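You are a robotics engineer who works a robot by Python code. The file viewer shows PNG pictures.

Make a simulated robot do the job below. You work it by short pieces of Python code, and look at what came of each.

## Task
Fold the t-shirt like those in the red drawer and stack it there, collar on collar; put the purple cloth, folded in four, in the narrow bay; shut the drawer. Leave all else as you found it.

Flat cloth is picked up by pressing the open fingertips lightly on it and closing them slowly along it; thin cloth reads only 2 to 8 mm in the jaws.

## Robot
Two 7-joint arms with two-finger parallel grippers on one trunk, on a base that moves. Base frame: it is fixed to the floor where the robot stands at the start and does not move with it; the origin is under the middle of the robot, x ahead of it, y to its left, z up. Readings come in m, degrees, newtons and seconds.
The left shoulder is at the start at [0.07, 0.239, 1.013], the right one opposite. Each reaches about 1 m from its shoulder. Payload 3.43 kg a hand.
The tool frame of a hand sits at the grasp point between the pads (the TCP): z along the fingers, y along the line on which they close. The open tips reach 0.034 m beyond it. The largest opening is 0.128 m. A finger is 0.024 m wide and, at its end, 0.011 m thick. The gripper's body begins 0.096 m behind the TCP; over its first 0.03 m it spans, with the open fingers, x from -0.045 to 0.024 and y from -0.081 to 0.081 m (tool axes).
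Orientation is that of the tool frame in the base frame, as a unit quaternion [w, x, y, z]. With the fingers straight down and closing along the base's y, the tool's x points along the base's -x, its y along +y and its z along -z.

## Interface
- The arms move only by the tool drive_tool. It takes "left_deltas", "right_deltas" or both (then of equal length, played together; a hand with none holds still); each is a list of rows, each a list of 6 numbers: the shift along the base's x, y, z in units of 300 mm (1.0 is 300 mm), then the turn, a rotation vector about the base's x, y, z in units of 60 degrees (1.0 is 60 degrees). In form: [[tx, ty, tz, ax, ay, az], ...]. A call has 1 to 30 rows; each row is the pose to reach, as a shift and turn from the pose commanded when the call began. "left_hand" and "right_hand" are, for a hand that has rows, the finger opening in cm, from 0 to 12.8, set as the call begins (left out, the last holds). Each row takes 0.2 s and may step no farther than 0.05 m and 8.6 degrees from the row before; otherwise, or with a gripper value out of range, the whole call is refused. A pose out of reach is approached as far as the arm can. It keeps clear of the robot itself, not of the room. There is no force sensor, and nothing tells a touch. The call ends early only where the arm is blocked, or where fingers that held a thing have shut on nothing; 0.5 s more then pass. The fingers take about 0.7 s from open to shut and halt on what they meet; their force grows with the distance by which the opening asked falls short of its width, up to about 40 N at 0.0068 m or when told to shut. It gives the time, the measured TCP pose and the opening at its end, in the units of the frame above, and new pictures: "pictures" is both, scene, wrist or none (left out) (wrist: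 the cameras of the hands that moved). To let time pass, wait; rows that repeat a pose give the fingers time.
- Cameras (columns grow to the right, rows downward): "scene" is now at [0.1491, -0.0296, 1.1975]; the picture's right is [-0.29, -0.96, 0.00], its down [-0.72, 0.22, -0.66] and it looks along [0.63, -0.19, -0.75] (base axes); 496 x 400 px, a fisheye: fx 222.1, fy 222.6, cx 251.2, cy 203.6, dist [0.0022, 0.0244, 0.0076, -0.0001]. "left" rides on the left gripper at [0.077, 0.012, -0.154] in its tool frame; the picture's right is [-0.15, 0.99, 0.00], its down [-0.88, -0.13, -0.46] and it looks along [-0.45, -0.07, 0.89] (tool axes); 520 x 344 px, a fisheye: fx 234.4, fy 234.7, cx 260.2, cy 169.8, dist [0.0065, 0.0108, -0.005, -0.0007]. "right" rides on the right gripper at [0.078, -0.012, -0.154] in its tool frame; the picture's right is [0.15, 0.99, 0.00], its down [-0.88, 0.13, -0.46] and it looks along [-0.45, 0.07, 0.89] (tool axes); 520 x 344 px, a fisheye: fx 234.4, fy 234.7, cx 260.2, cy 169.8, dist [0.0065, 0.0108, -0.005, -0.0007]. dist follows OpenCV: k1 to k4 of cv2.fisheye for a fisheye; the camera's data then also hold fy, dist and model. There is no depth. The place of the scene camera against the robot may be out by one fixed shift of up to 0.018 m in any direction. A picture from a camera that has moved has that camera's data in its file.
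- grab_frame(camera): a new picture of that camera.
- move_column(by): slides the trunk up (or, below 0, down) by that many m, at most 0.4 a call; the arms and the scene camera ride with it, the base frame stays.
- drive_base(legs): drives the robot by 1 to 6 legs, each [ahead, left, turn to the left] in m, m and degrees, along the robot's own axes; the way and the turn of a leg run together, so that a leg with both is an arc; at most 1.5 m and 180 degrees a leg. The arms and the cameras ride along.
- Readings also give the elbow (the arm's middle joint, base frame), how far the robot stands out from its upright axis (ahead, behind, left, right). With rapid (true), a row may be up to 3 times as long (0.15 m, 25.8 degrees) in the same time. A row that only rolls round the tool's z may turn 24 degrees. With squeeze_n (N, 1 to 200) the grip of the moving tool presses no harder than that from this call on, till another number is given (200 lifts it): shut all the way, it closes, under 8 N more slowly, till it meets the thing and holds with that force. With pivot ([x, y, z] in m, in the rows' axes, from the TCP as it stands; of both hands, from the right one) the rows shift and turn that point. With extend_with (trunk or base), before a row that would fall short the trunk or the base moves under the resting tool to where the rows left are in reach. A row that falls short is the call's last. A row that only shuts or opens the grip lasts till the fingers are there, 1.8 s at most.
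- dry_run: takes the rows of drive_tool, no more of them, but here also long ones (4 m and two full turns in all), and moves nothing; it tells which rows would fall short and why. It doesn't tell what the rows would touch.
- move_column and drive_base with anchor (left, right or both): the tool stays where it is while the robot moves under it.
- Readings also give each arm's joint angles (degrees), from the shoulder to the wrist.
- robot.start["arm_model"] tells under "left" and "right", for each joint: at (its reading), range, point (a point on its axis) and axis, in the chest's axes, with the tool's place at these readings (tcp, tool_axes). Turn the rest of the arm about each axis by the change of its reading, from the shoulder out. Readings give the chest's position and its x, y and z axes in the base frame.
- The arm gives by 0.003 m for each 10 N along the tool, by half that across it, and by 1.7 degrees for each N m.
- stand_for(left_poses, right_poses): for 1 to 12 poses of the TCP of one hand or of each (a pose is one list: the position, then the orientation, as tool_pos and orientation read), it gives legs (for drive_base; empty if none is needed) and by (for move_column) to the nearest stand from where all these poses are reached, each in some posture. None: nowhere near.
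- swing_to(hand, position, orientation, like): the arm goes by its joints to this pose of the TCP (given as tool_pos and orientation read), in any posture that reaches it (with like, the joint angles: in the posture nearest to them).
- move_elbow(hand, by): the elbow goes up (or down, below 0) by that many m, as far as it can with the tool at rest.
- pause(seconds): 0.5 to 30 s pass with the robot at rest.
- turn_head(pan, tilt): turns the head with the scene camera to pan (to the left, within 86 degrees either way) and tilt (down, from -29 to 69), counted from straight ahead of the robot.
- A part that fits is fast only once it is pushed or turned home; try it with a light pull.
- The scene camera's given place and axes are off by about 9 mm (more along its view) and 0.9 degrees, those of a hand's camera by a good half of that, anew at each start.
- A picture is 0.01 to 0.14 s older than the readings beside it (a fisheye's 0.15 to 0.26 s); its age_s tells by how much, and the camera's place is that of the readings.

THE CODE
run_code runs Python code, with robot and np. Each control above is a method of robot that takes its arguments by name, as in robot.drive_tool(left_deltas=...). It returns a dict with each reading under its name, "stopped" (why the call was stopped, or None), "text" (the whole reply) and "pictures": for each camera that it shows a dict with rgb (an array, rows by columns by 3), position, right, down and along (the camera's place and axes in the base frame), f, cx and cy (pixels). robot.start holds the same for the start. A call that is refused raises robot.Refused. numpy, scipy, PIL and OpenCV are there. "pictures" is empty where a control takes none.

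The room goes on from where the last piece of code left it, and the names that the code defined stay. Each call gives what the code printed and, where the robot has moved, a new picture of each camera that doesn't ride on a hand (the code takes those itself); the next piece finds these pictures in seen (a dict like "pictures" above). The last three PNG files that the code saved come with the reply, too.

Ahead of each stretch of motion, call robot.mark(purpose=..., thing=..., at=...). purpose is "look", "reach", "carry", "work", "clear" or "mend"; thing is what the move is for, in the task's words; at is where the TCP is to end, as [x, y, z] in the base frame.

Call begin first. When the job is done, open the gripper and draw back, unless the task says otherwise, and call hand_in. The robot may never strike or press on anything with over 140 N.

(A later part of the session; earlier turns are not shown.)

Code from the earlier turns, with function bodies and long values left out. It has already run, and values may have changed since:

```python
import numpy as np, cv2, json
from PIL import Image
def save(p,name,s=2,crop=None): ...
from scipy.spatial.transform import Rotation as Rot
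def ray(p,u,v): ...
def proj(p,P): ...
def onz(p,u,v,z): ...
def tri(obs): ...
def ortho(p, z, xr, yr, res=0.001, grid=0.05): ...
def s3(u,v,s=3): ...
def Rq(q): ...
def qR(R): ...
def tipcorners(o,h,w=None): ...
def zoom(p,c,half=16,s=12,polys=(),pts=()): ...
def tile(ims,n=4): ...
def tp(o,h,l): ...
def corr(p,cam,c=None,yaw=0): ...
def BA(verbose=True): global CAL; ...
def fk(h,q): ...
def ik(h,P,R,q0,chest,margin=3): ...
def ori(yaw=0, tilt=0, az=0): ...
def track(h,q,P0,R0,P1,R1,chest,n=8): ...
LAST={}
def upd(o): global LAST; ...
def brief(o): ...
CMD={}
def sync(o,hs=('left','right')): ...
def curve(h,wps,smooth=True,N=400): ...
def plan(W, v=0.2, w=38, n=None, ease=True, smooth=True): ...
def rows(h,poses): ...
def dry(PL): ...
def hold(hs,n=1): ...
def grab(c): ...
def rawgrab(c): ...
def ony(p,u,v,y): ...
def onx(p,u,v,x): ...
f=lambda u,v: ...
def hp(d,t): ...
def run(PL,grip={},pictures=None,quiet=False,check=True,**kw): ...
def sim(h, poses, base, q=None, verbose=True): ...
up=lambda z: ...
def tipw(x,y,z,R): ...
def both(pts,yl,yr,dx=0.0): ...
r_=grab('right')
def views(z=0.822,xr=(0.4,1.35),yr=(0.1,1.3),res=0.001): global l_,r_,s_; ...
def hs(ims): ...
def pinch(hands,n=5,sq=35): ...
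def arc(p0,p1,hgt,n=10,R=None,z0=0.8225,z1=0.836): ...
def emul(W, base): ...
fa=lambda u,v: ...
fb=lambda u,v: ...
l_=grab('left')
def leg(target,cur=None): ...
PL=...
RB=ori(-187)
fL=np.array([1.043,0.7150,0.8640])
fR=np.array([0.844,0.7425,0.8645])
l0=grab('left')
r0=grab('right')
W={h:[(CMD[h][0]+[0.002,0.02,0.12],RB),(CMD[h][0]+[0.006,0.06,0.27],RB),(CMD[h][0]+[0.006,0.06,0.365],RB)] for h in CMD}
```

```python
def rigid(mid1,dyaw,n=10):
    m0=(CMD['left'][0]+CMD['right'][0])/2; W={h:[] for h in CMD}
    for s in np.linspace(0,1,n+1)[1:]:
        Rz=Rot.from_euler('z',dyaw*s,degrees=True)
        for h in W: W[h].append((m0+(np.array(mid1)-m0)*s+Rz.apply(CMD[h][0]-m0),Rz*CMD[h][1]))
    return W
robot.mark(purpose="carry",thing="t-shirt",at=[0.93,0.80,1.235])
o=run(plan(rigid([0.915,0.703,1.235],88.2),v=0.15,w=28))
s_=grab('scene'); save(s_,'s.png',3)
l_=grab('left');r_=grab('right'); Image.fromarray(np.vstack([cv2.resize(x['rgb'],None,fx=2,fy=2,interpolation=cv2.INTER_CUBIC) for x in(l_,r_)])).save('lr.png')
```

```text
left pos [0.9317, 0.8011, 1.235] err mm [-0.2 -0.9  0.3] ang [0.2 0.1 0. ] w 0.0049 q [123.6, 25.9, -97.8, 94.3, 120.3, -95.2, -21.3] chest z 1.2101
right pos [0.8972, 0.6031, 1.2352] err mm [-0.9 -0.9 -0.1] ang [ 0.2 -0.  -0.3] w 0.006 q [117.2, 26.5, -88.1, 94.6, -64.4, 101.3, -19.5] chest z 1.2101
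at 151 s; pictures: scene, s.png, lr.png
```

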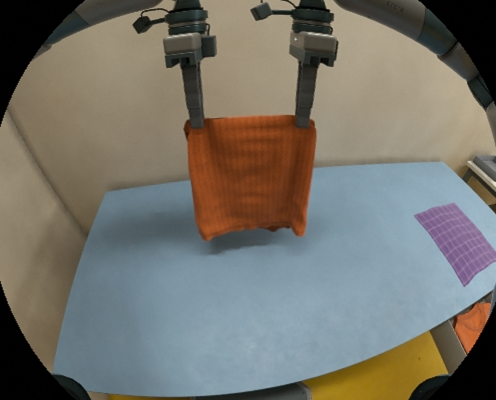

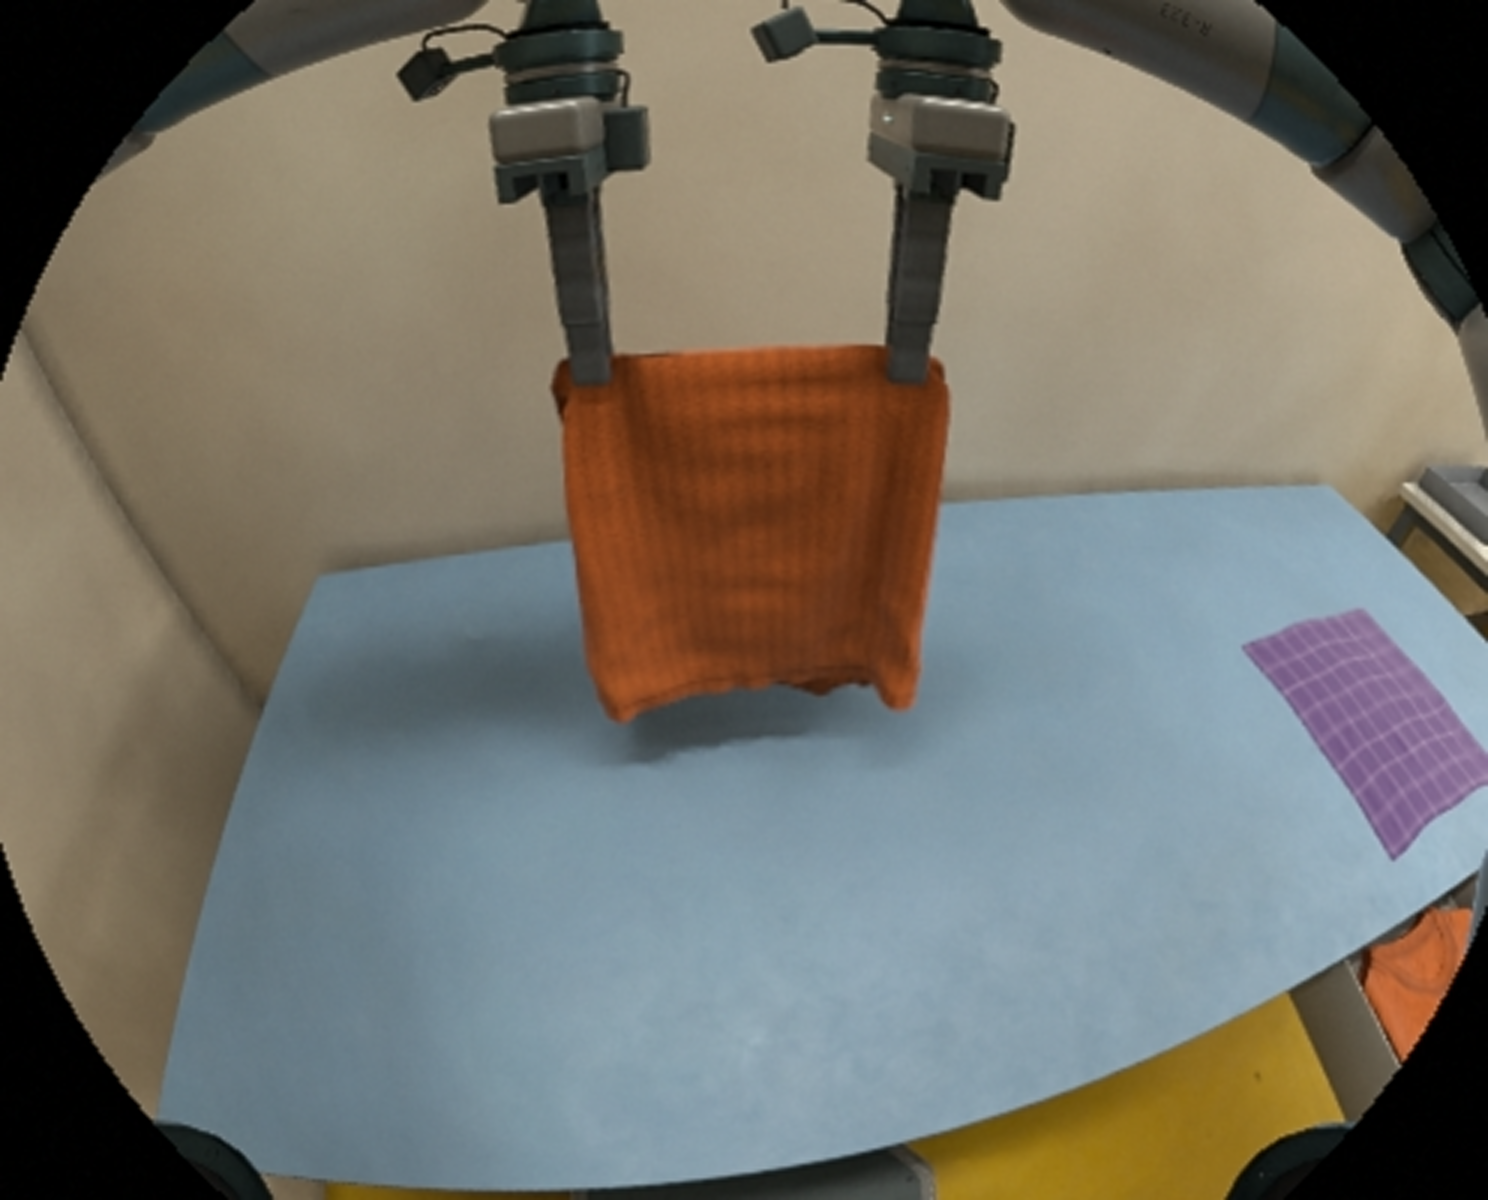

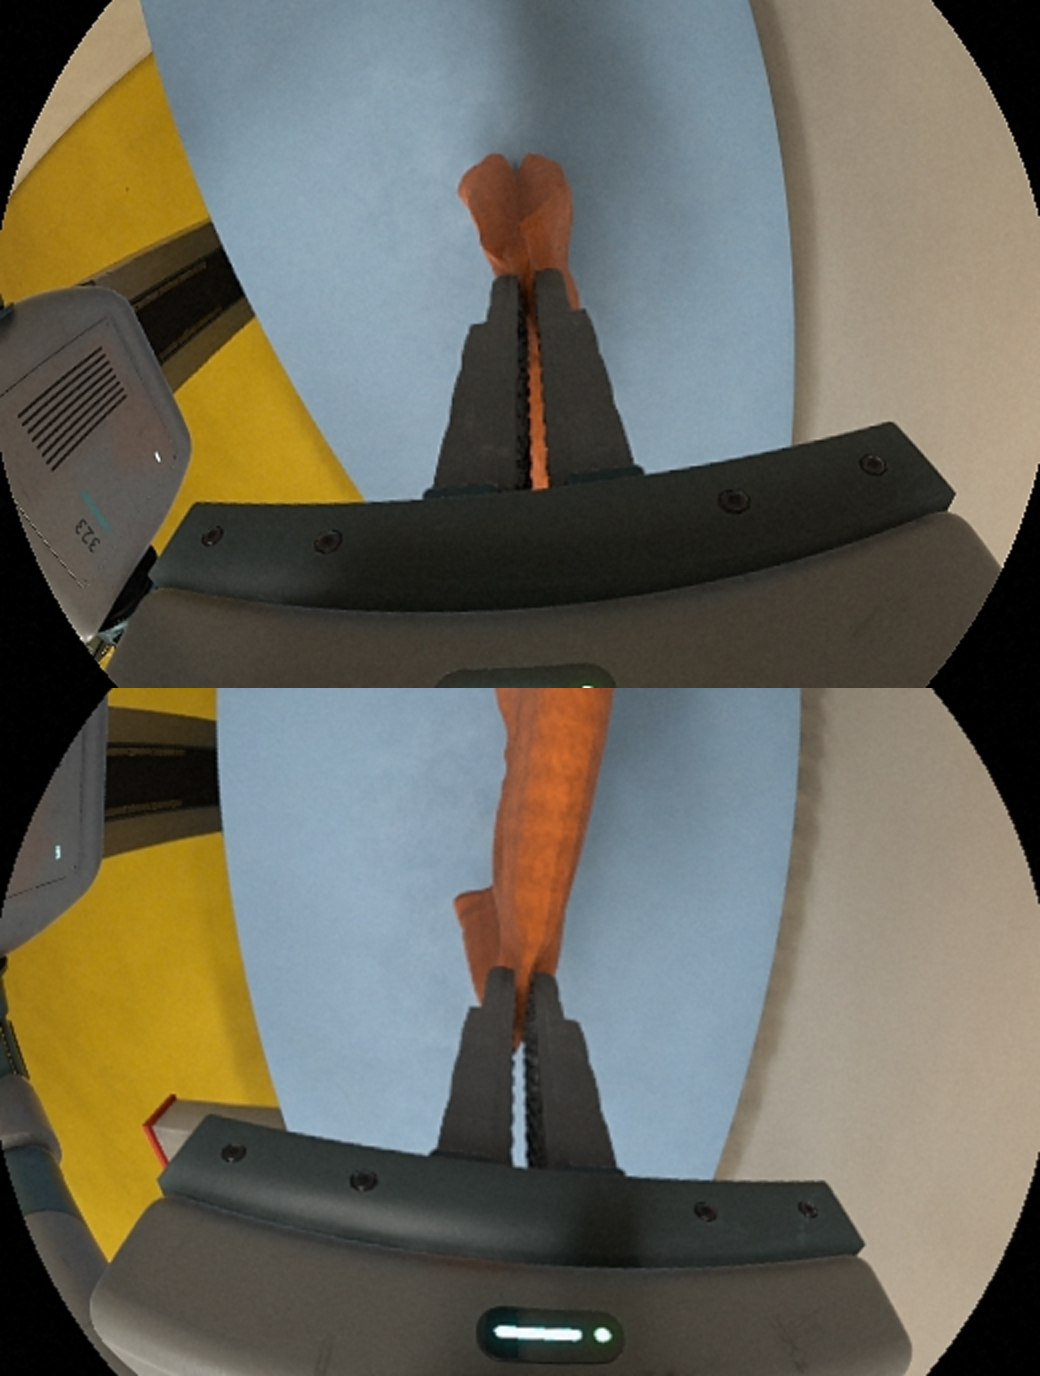

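```python
robot.mark(purpose="carry",thing="t-shirt",at=[0.13,0.005,0.755])
b=LAST['robot x, y, heading']
m1=[-0.17,0.47,-0.6]; m2=[-0.25,-0.095,-0.6]
def legarc(target,cur):
    # the way runs with the turn: give it in the robot's axes at the leg's middle heading
    hm=(cur[2]+target[2])/2
    d=Rot.from_euler('z',-hm,degrees=True).apply([target[0]-cur[0],target[1]-cur[1],0])
    return [float(d[0]),float(d[1]),float(target[2]-cur[2])]
o=upd(robot.drive_base(legs=[legarc(m1,b),legarc(m2,m1)])); sync(o); brief(o)
s_=grab('scene'); save(s_,'s.png',3)
l_=grab('left');r_=grab('right'); Image.fromarray(np.vstack([cv2.resize(x['rgb'],None,fx=2,fy=2,interpolation=cv2.INTER_CUBIC) for x in(l_,r_)])).save('lr.png')
Image.fromarray(hs([ortho(l_,0.695,(0.0,0.6),(-0.35,0.2),res=0.0008),ortho(s_,0.695,(0.0,0.6),(-0.35,0.2),res=0.0008)])).save('o.png')
```

```text
t 157.2 stopped None base [-0.242, -0.0941, -0.6] chest [-0.2368, -0.0968, 1.2101]
  left [0.3231, -0.0033, 1.2351] [0.0, 0.706, 0.708, -0.002] w 0.0049 [123.5, 26.1, -97.7, 94.3, 120.4, -95.1, -21.6]
  right [0.3197, -0.2043, 1.2354] [-0.001, 0.706, 0.708, -0.001] w 0.0053 [117.2, 26.4, -88.1, 94.6, -64.4, 101.4, -19.8]
at 158 s; pictures: scene, s.png, lr.png, o.png
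```

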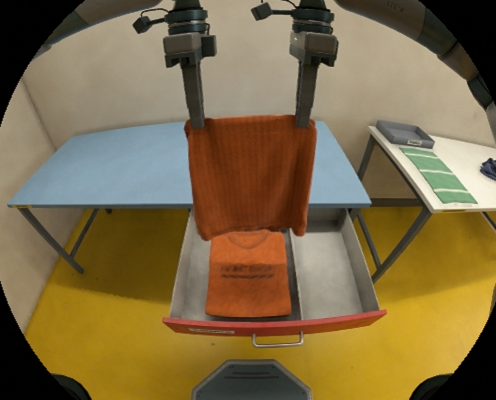

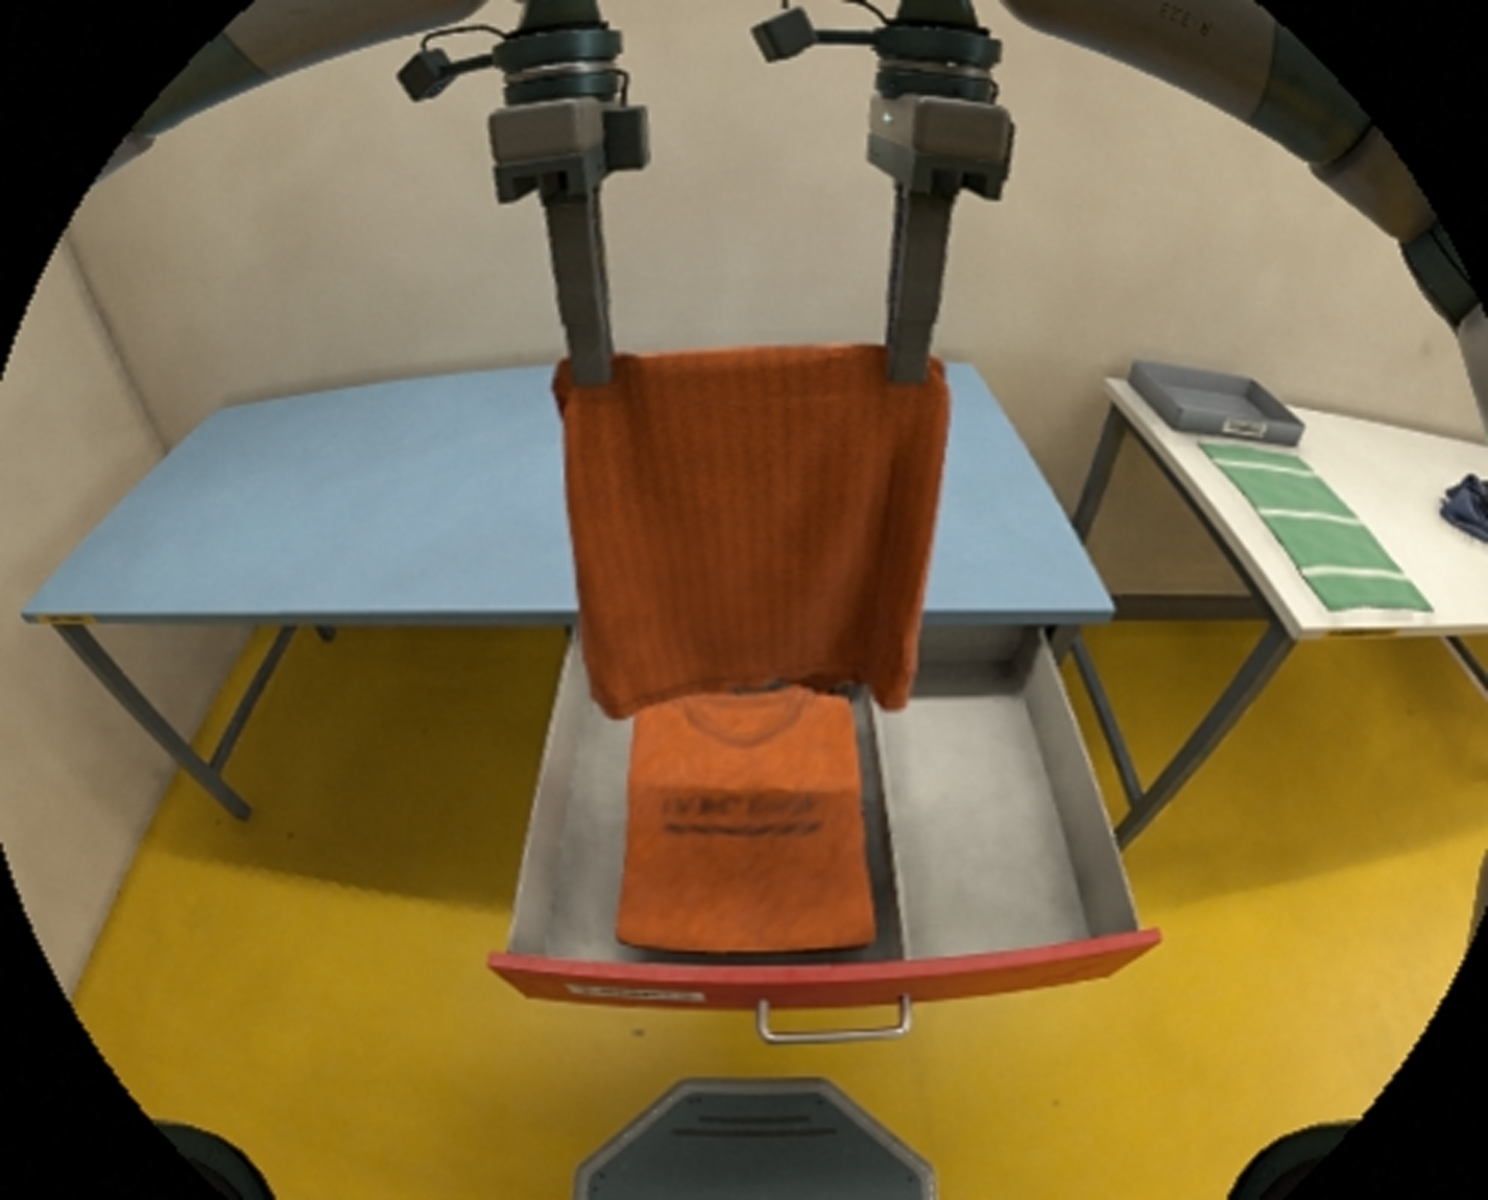

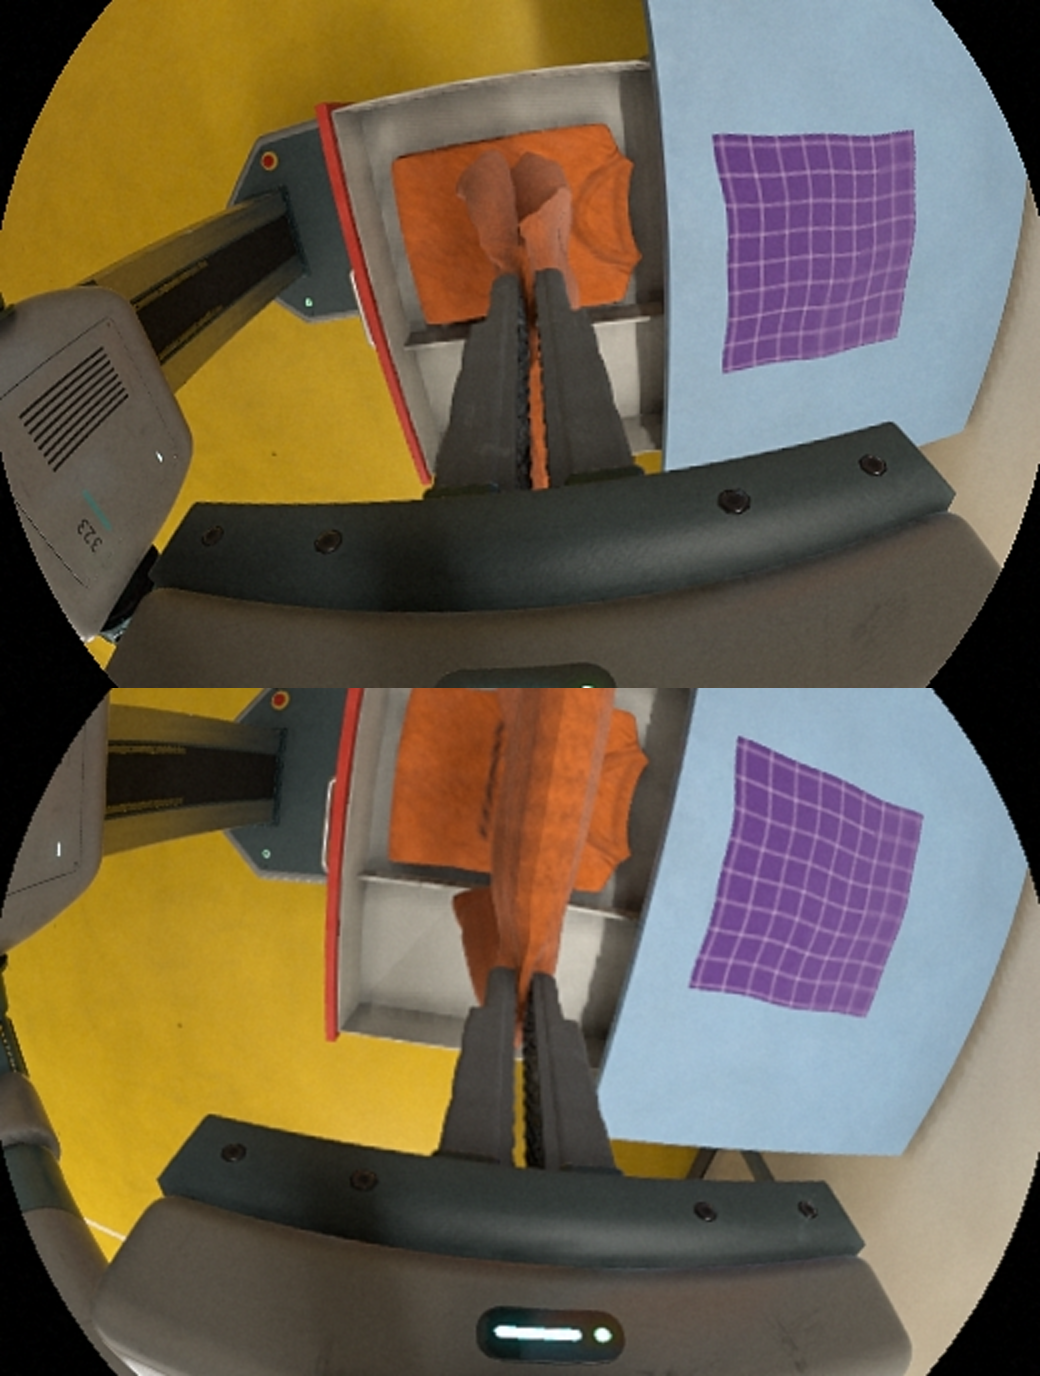

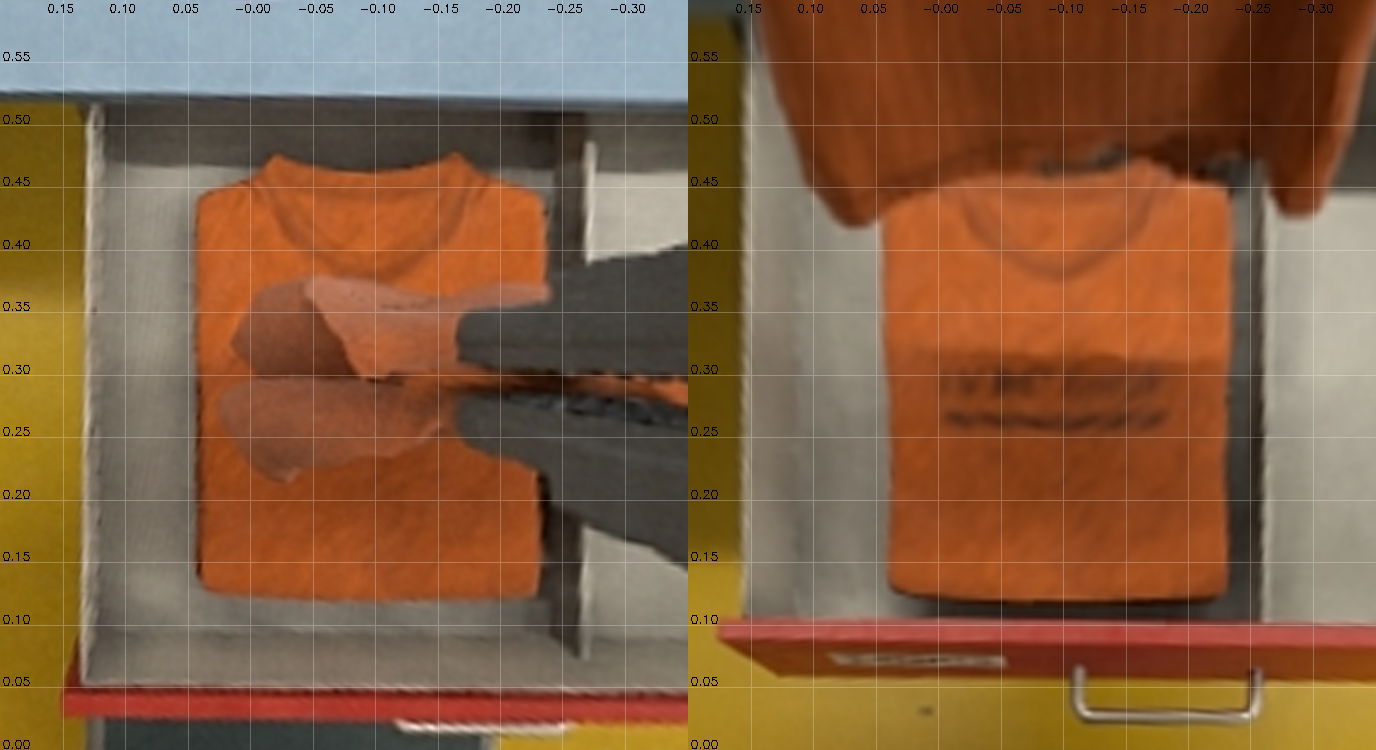

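```python
print('hemL',tri([(s_,*s3(617,716)),(l_,*s3(460,190,2))]),'hemR',tri([(s_,*s3(898,707)),(r_,*s3(456,900-688,2))]))
print('sides',onx(s_,*s3(572,540),0.31),onx(s_,*s3(935,540),0.31))
sp=np.linalg.norm(CMD['left'][0]-CMD['right'][0]); print(sp)
RD=ori(-90.6)
def pair(pts,ym=-0.095):
    W={'left':[],'right':[]}
    for x,z,t in pts:
        R=ori(-90.6,t,-0.6); y=ym-0.0105*(x-0.3)
        W['left'].append(tipw(x+0.0105*sp/2,y+sp/2,z,R)); W['right'].append(tipw(x-0.0105*sp/2,y-sp/2,z,R))
    return W
o=run(plan(pair([(0.41,1.17,0),(0.447,1.11,0),(0.45,1.062,0)]),v=0.09))
s_=grab('scene'); save(s_,'s.png',6,crop=(150,130,350,350))
l_=grab('left');r_=grab('right'); Image.fromarray(np.vstack([cv2.resize(x['rgb'],None,fx=2,fy=2,interpolation=cv2.INTER_CUBIC) for x in(l_,r_)])).save('lr.png')
```

```text
hemL (array([0.257 , 0.0079, 0.9241]), [0.0023, 0.0023]) hemR (array([ 0.258 , -0.2296,  0.9292]), [0.0005, 0.0005])
sides [0.31       0.02951035 1.07266422] [ 0.31       -0.24661287  1.06895211]
0.2010289780106341
left pos [0.4511, 0.0022, 1.096] err mm [ 0.  -1.7  0. ] ang [-0.2  0.  -0. ] w 0.0049 q [108.7, 21.0, -102.9, 77.2, 108.1, -88.0, -36.0] chest z 1.2103
right pos [0.4484, -0.1989, 1.0954] err mm [-0.5 -1.8 -0.6] ang [ 0.2 -0.1 -0. ] w 0.0053 q [104.0, 19.9, -94.5, 76.4, -77.5, 93.0, -33.8] chest z 1.2103
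at 163 s; pictures: scene, s.png, lr.png
```

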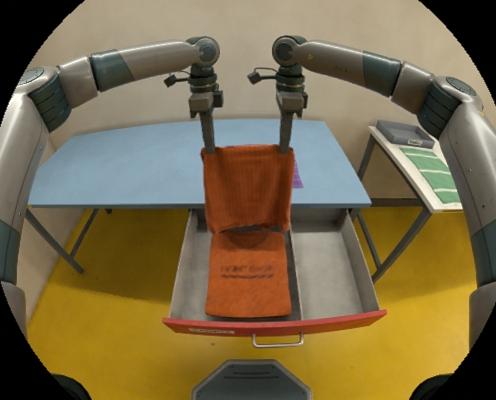

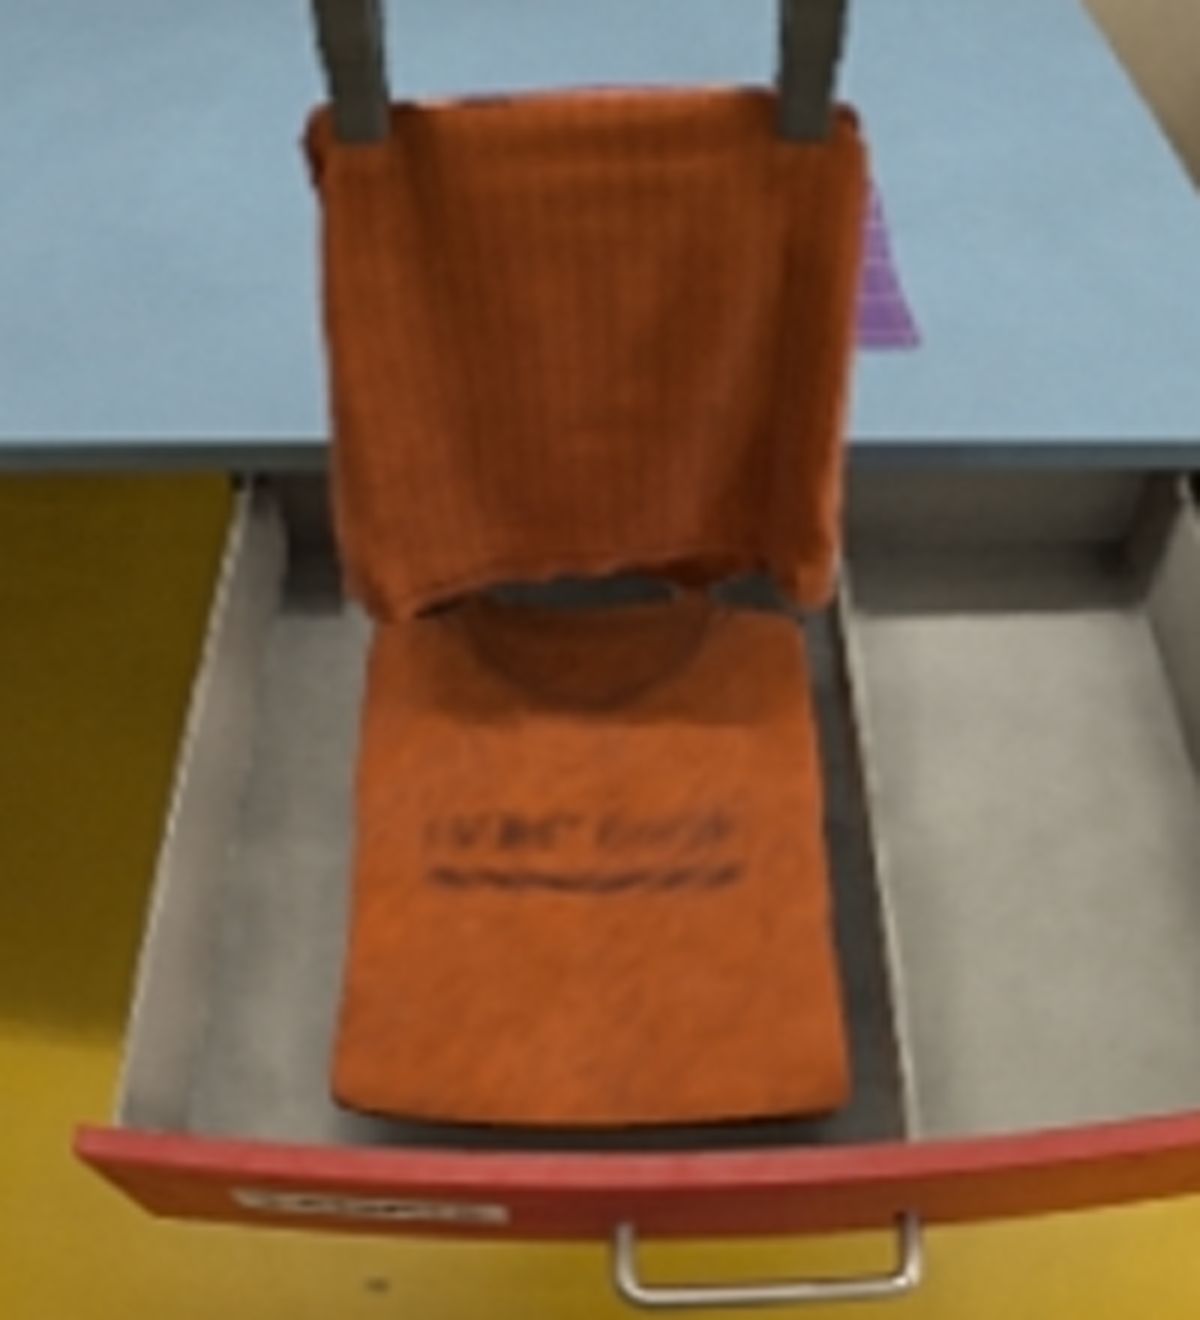

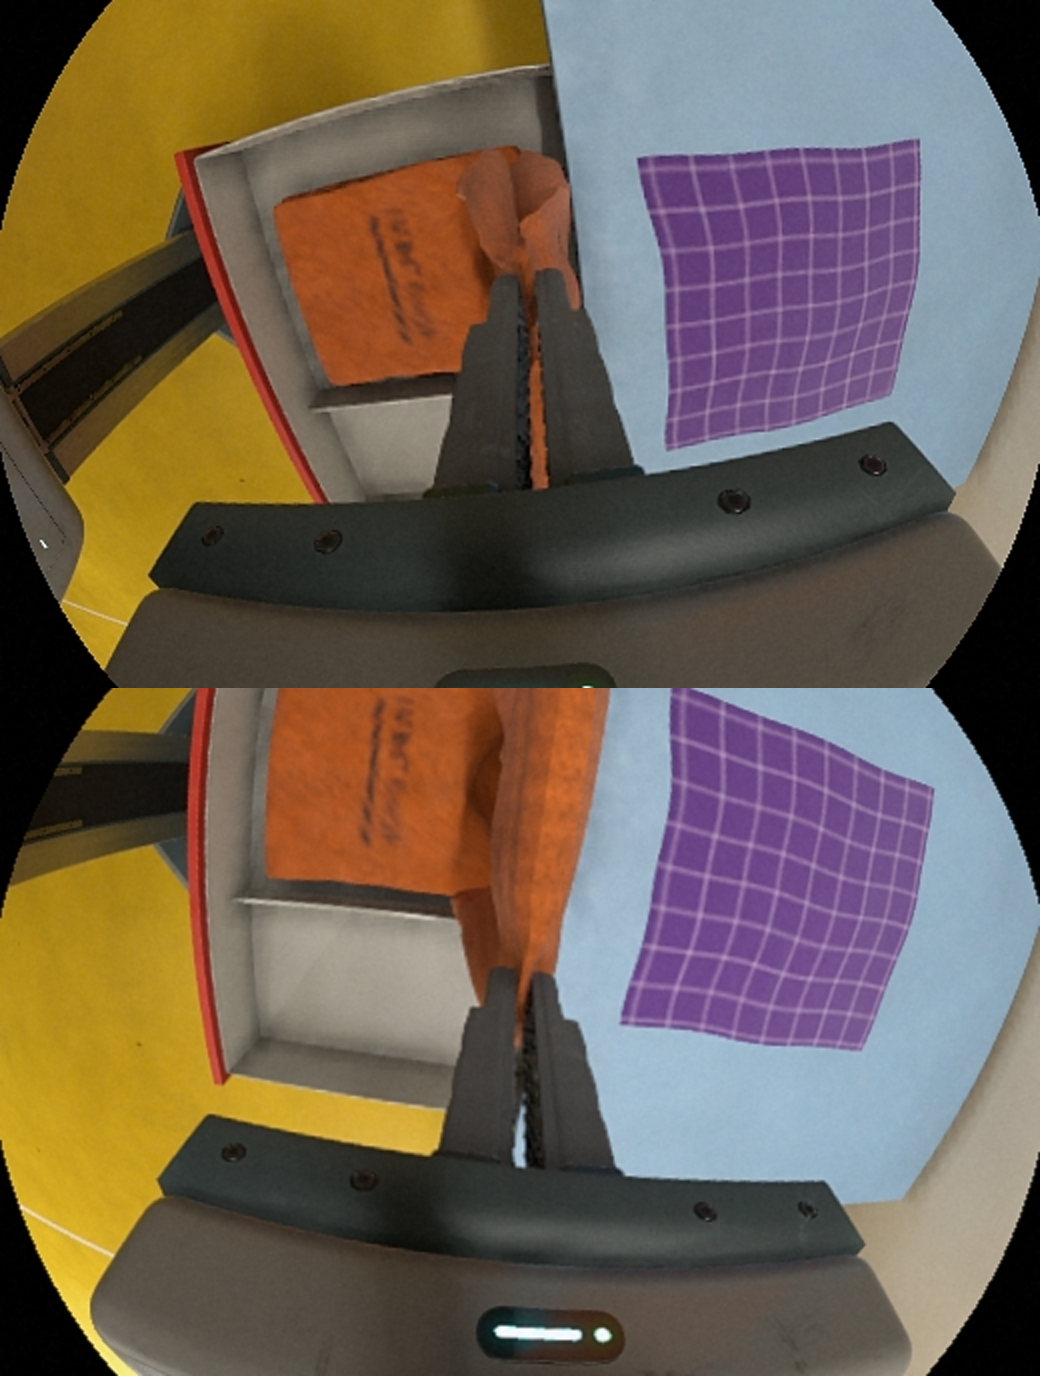

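```python
robot.mark(purpose="carry",thing="t-shirt",at=[0.135,0.01,0.757])
W=pair([(0.464,1.025,0),(0.46,0.985,0),(0.415,0.945,0),(0.31,0.865,0),(0.215,0.785,0),(0.155,0.738,0)],ym=-0.089)
o=run(plan(W,v=0.11))
s_=grab('scene'); save(s_,'s.png',6,crop=(150,170,350,370))
l_=grab('left');r_=grab('right'); Image.fromarray(np.vstack([cv2.resize(x['rgb'],None,fx=2,fy=2,interpolation=cv2.INTER_CUBIC) for x in(l_,r_)])).save('lr.png')
Image.fromarray(hs([ortho(l_,0.715,(0.0,0.6),(-0.35,0.2),res=0.0008),ortho(s_,0.715,(0.0,0.6),(-0.35,0.2),res=0.0008)])).save('o.png')
```

```text
left pos [0.1556, 0.0112, 0.7727] err mm [-0.5 -1.8  0.7] ang [-0.2 -0.1 -0. ] w 0.0049 q [83.7, 28.0, -121.2, 128.6, 62.3, -67.8, 17.8] chest z 1.211
right pos [0.1545, -0.1899, 0.7714] err mm [ 0.6 -1.9 -0.6] ang [ 0.2 -0.1 -0. ] w 0.0053 q [77.0, 26.7, -112.6, 126.6, -117.5, 75.1, 15.8] chest z 1.211
at 169 s; pictures: scene, s.png, lr.png, o.png
```

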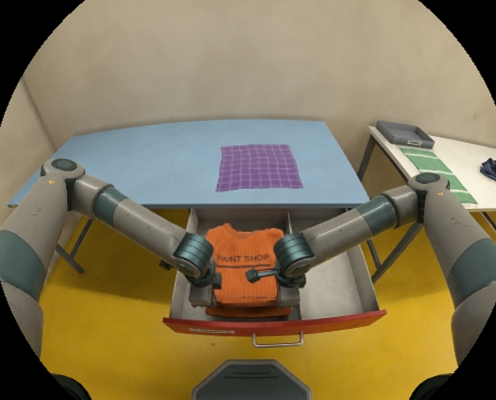

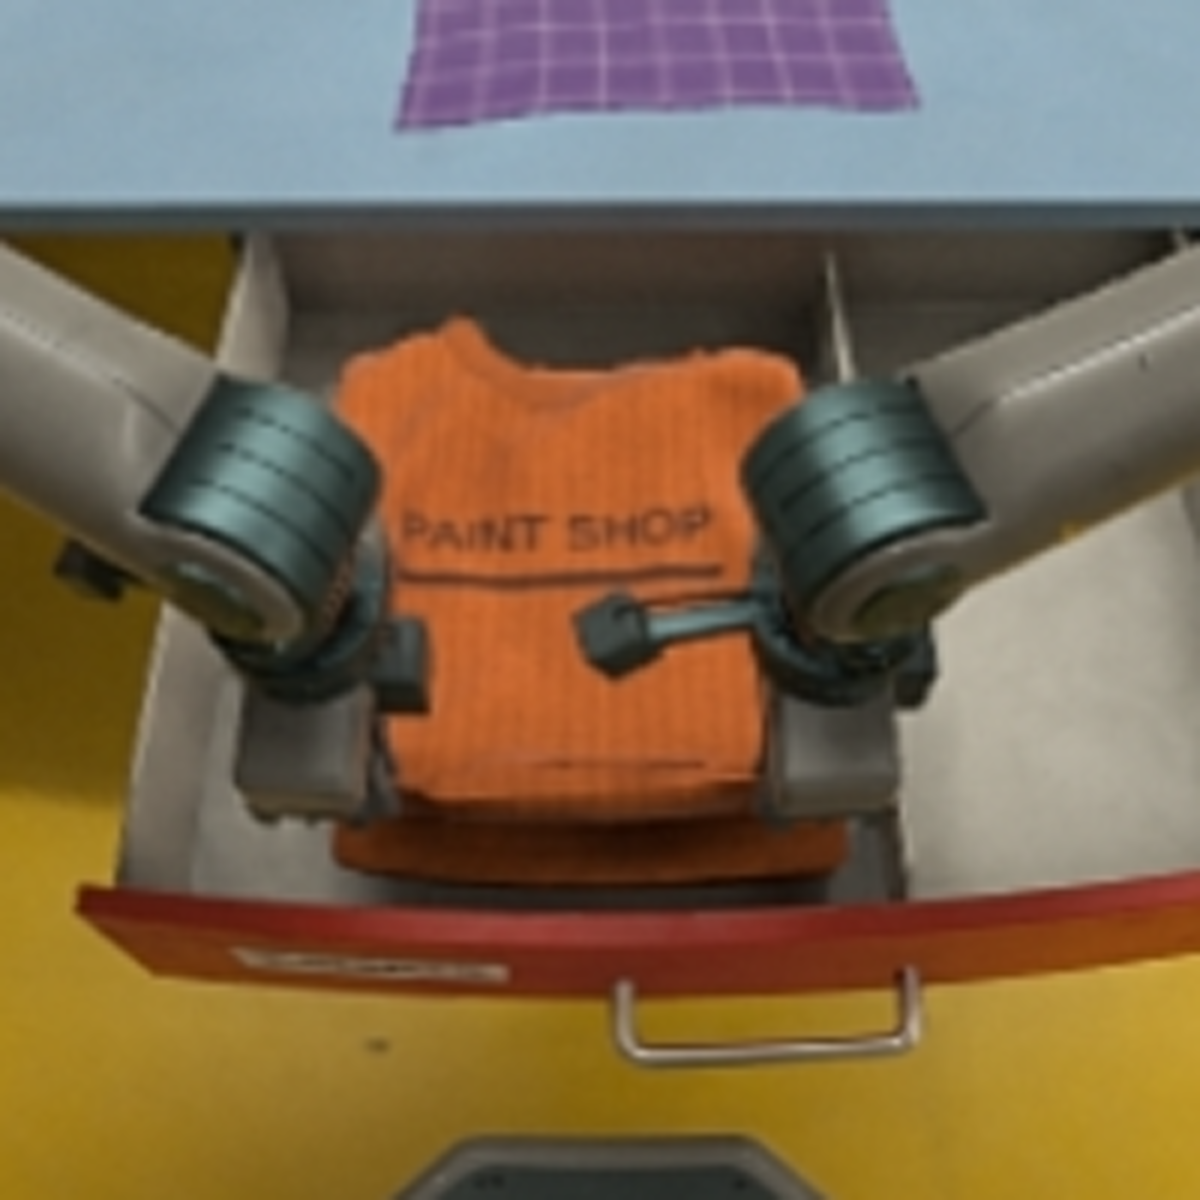

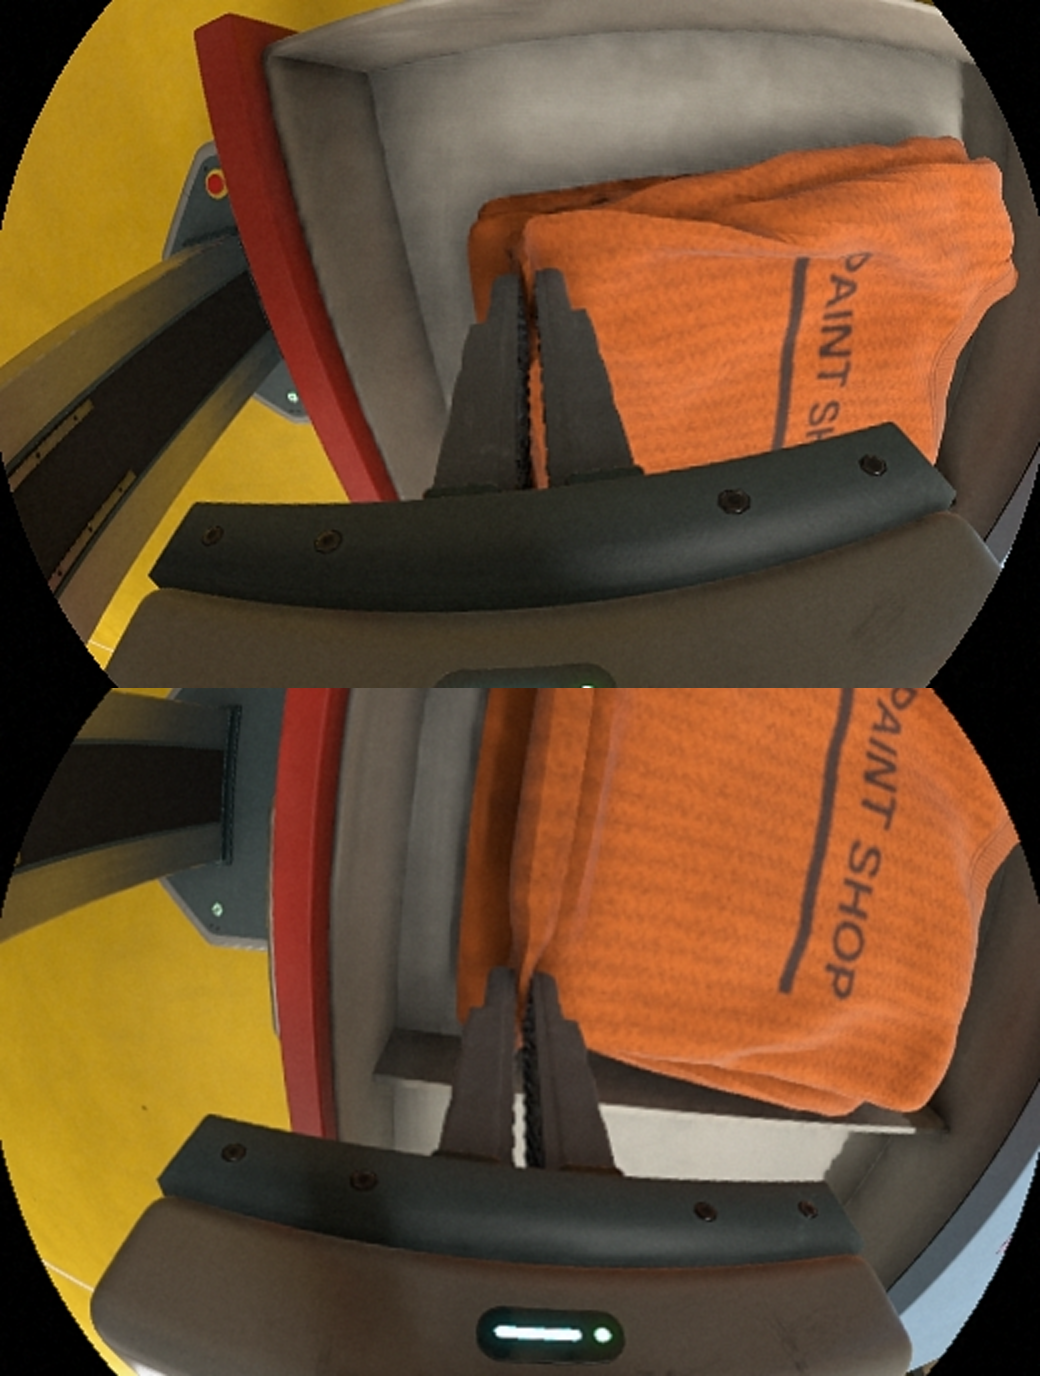

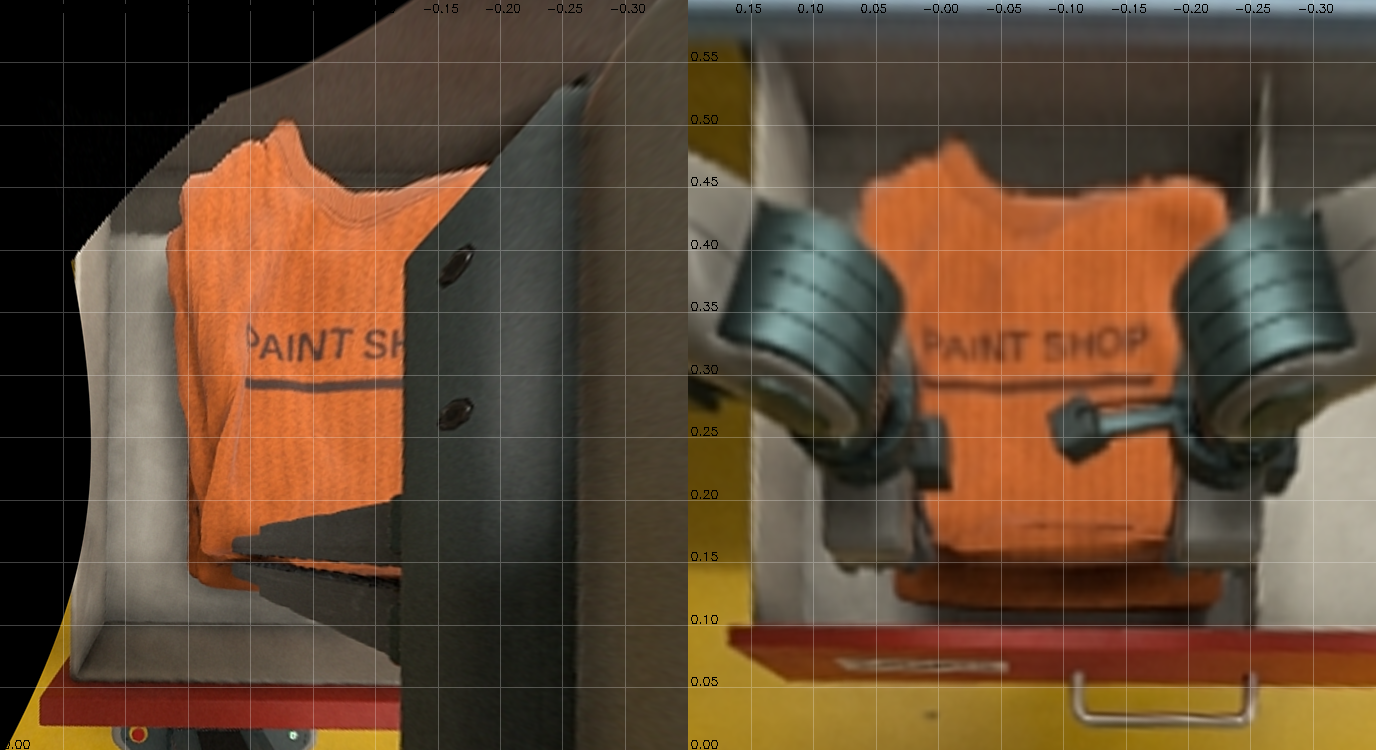

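```python
W=pair([(0.135,0.730,0),(0.127,0.718,0)],ym=-0.091)
o=run(plan(W,v=0.04))
def dviews(z=0.715):
    global s_,l_,r_
    s_=grab('scene'); save(s_,'s.png',6,crop=(150,170,380,370))
    l_=grab('left');r_=grab('right'); Image.fromarray(np.vstack([cv2.resize(x['rgb'],None,fx=2,fy=2,interpolation=cv2.INTER_CUBIC) for x in(l_,r_)])).save('lr.png')
    Image.fromarray(hs([ortho(l_,z,(0.0,0.6),(-0.35,0.2),res=0.0008),ortho(s_,z,(0.0,0.6),(-0.35,0.2),res=0.0008)])).save('o.png')
dviews()
```

```text
left pos [0.1277, 0.0093, 0.754] err mm [-0.4 -2.   2. ] ang [-0.2 -0.3 -0. ] w 0.0049 q [80.0, 27.1, -122.3, 130.6, 56.9, -69.5, 22.5] chest z 1.2112
right pos [0.1272, -0.1911, 0.7541] err mm [ 1.3 -1.4  2.1] ang [ 0.2 -0.5  0.1] w 0.0053 q [73.7, 26.3, -114.0, 128.9, -122.6, 76.5, 19.7] chest z 1.2112
at 170 s; pictures: scene, s.png, lr.png, o.png
```

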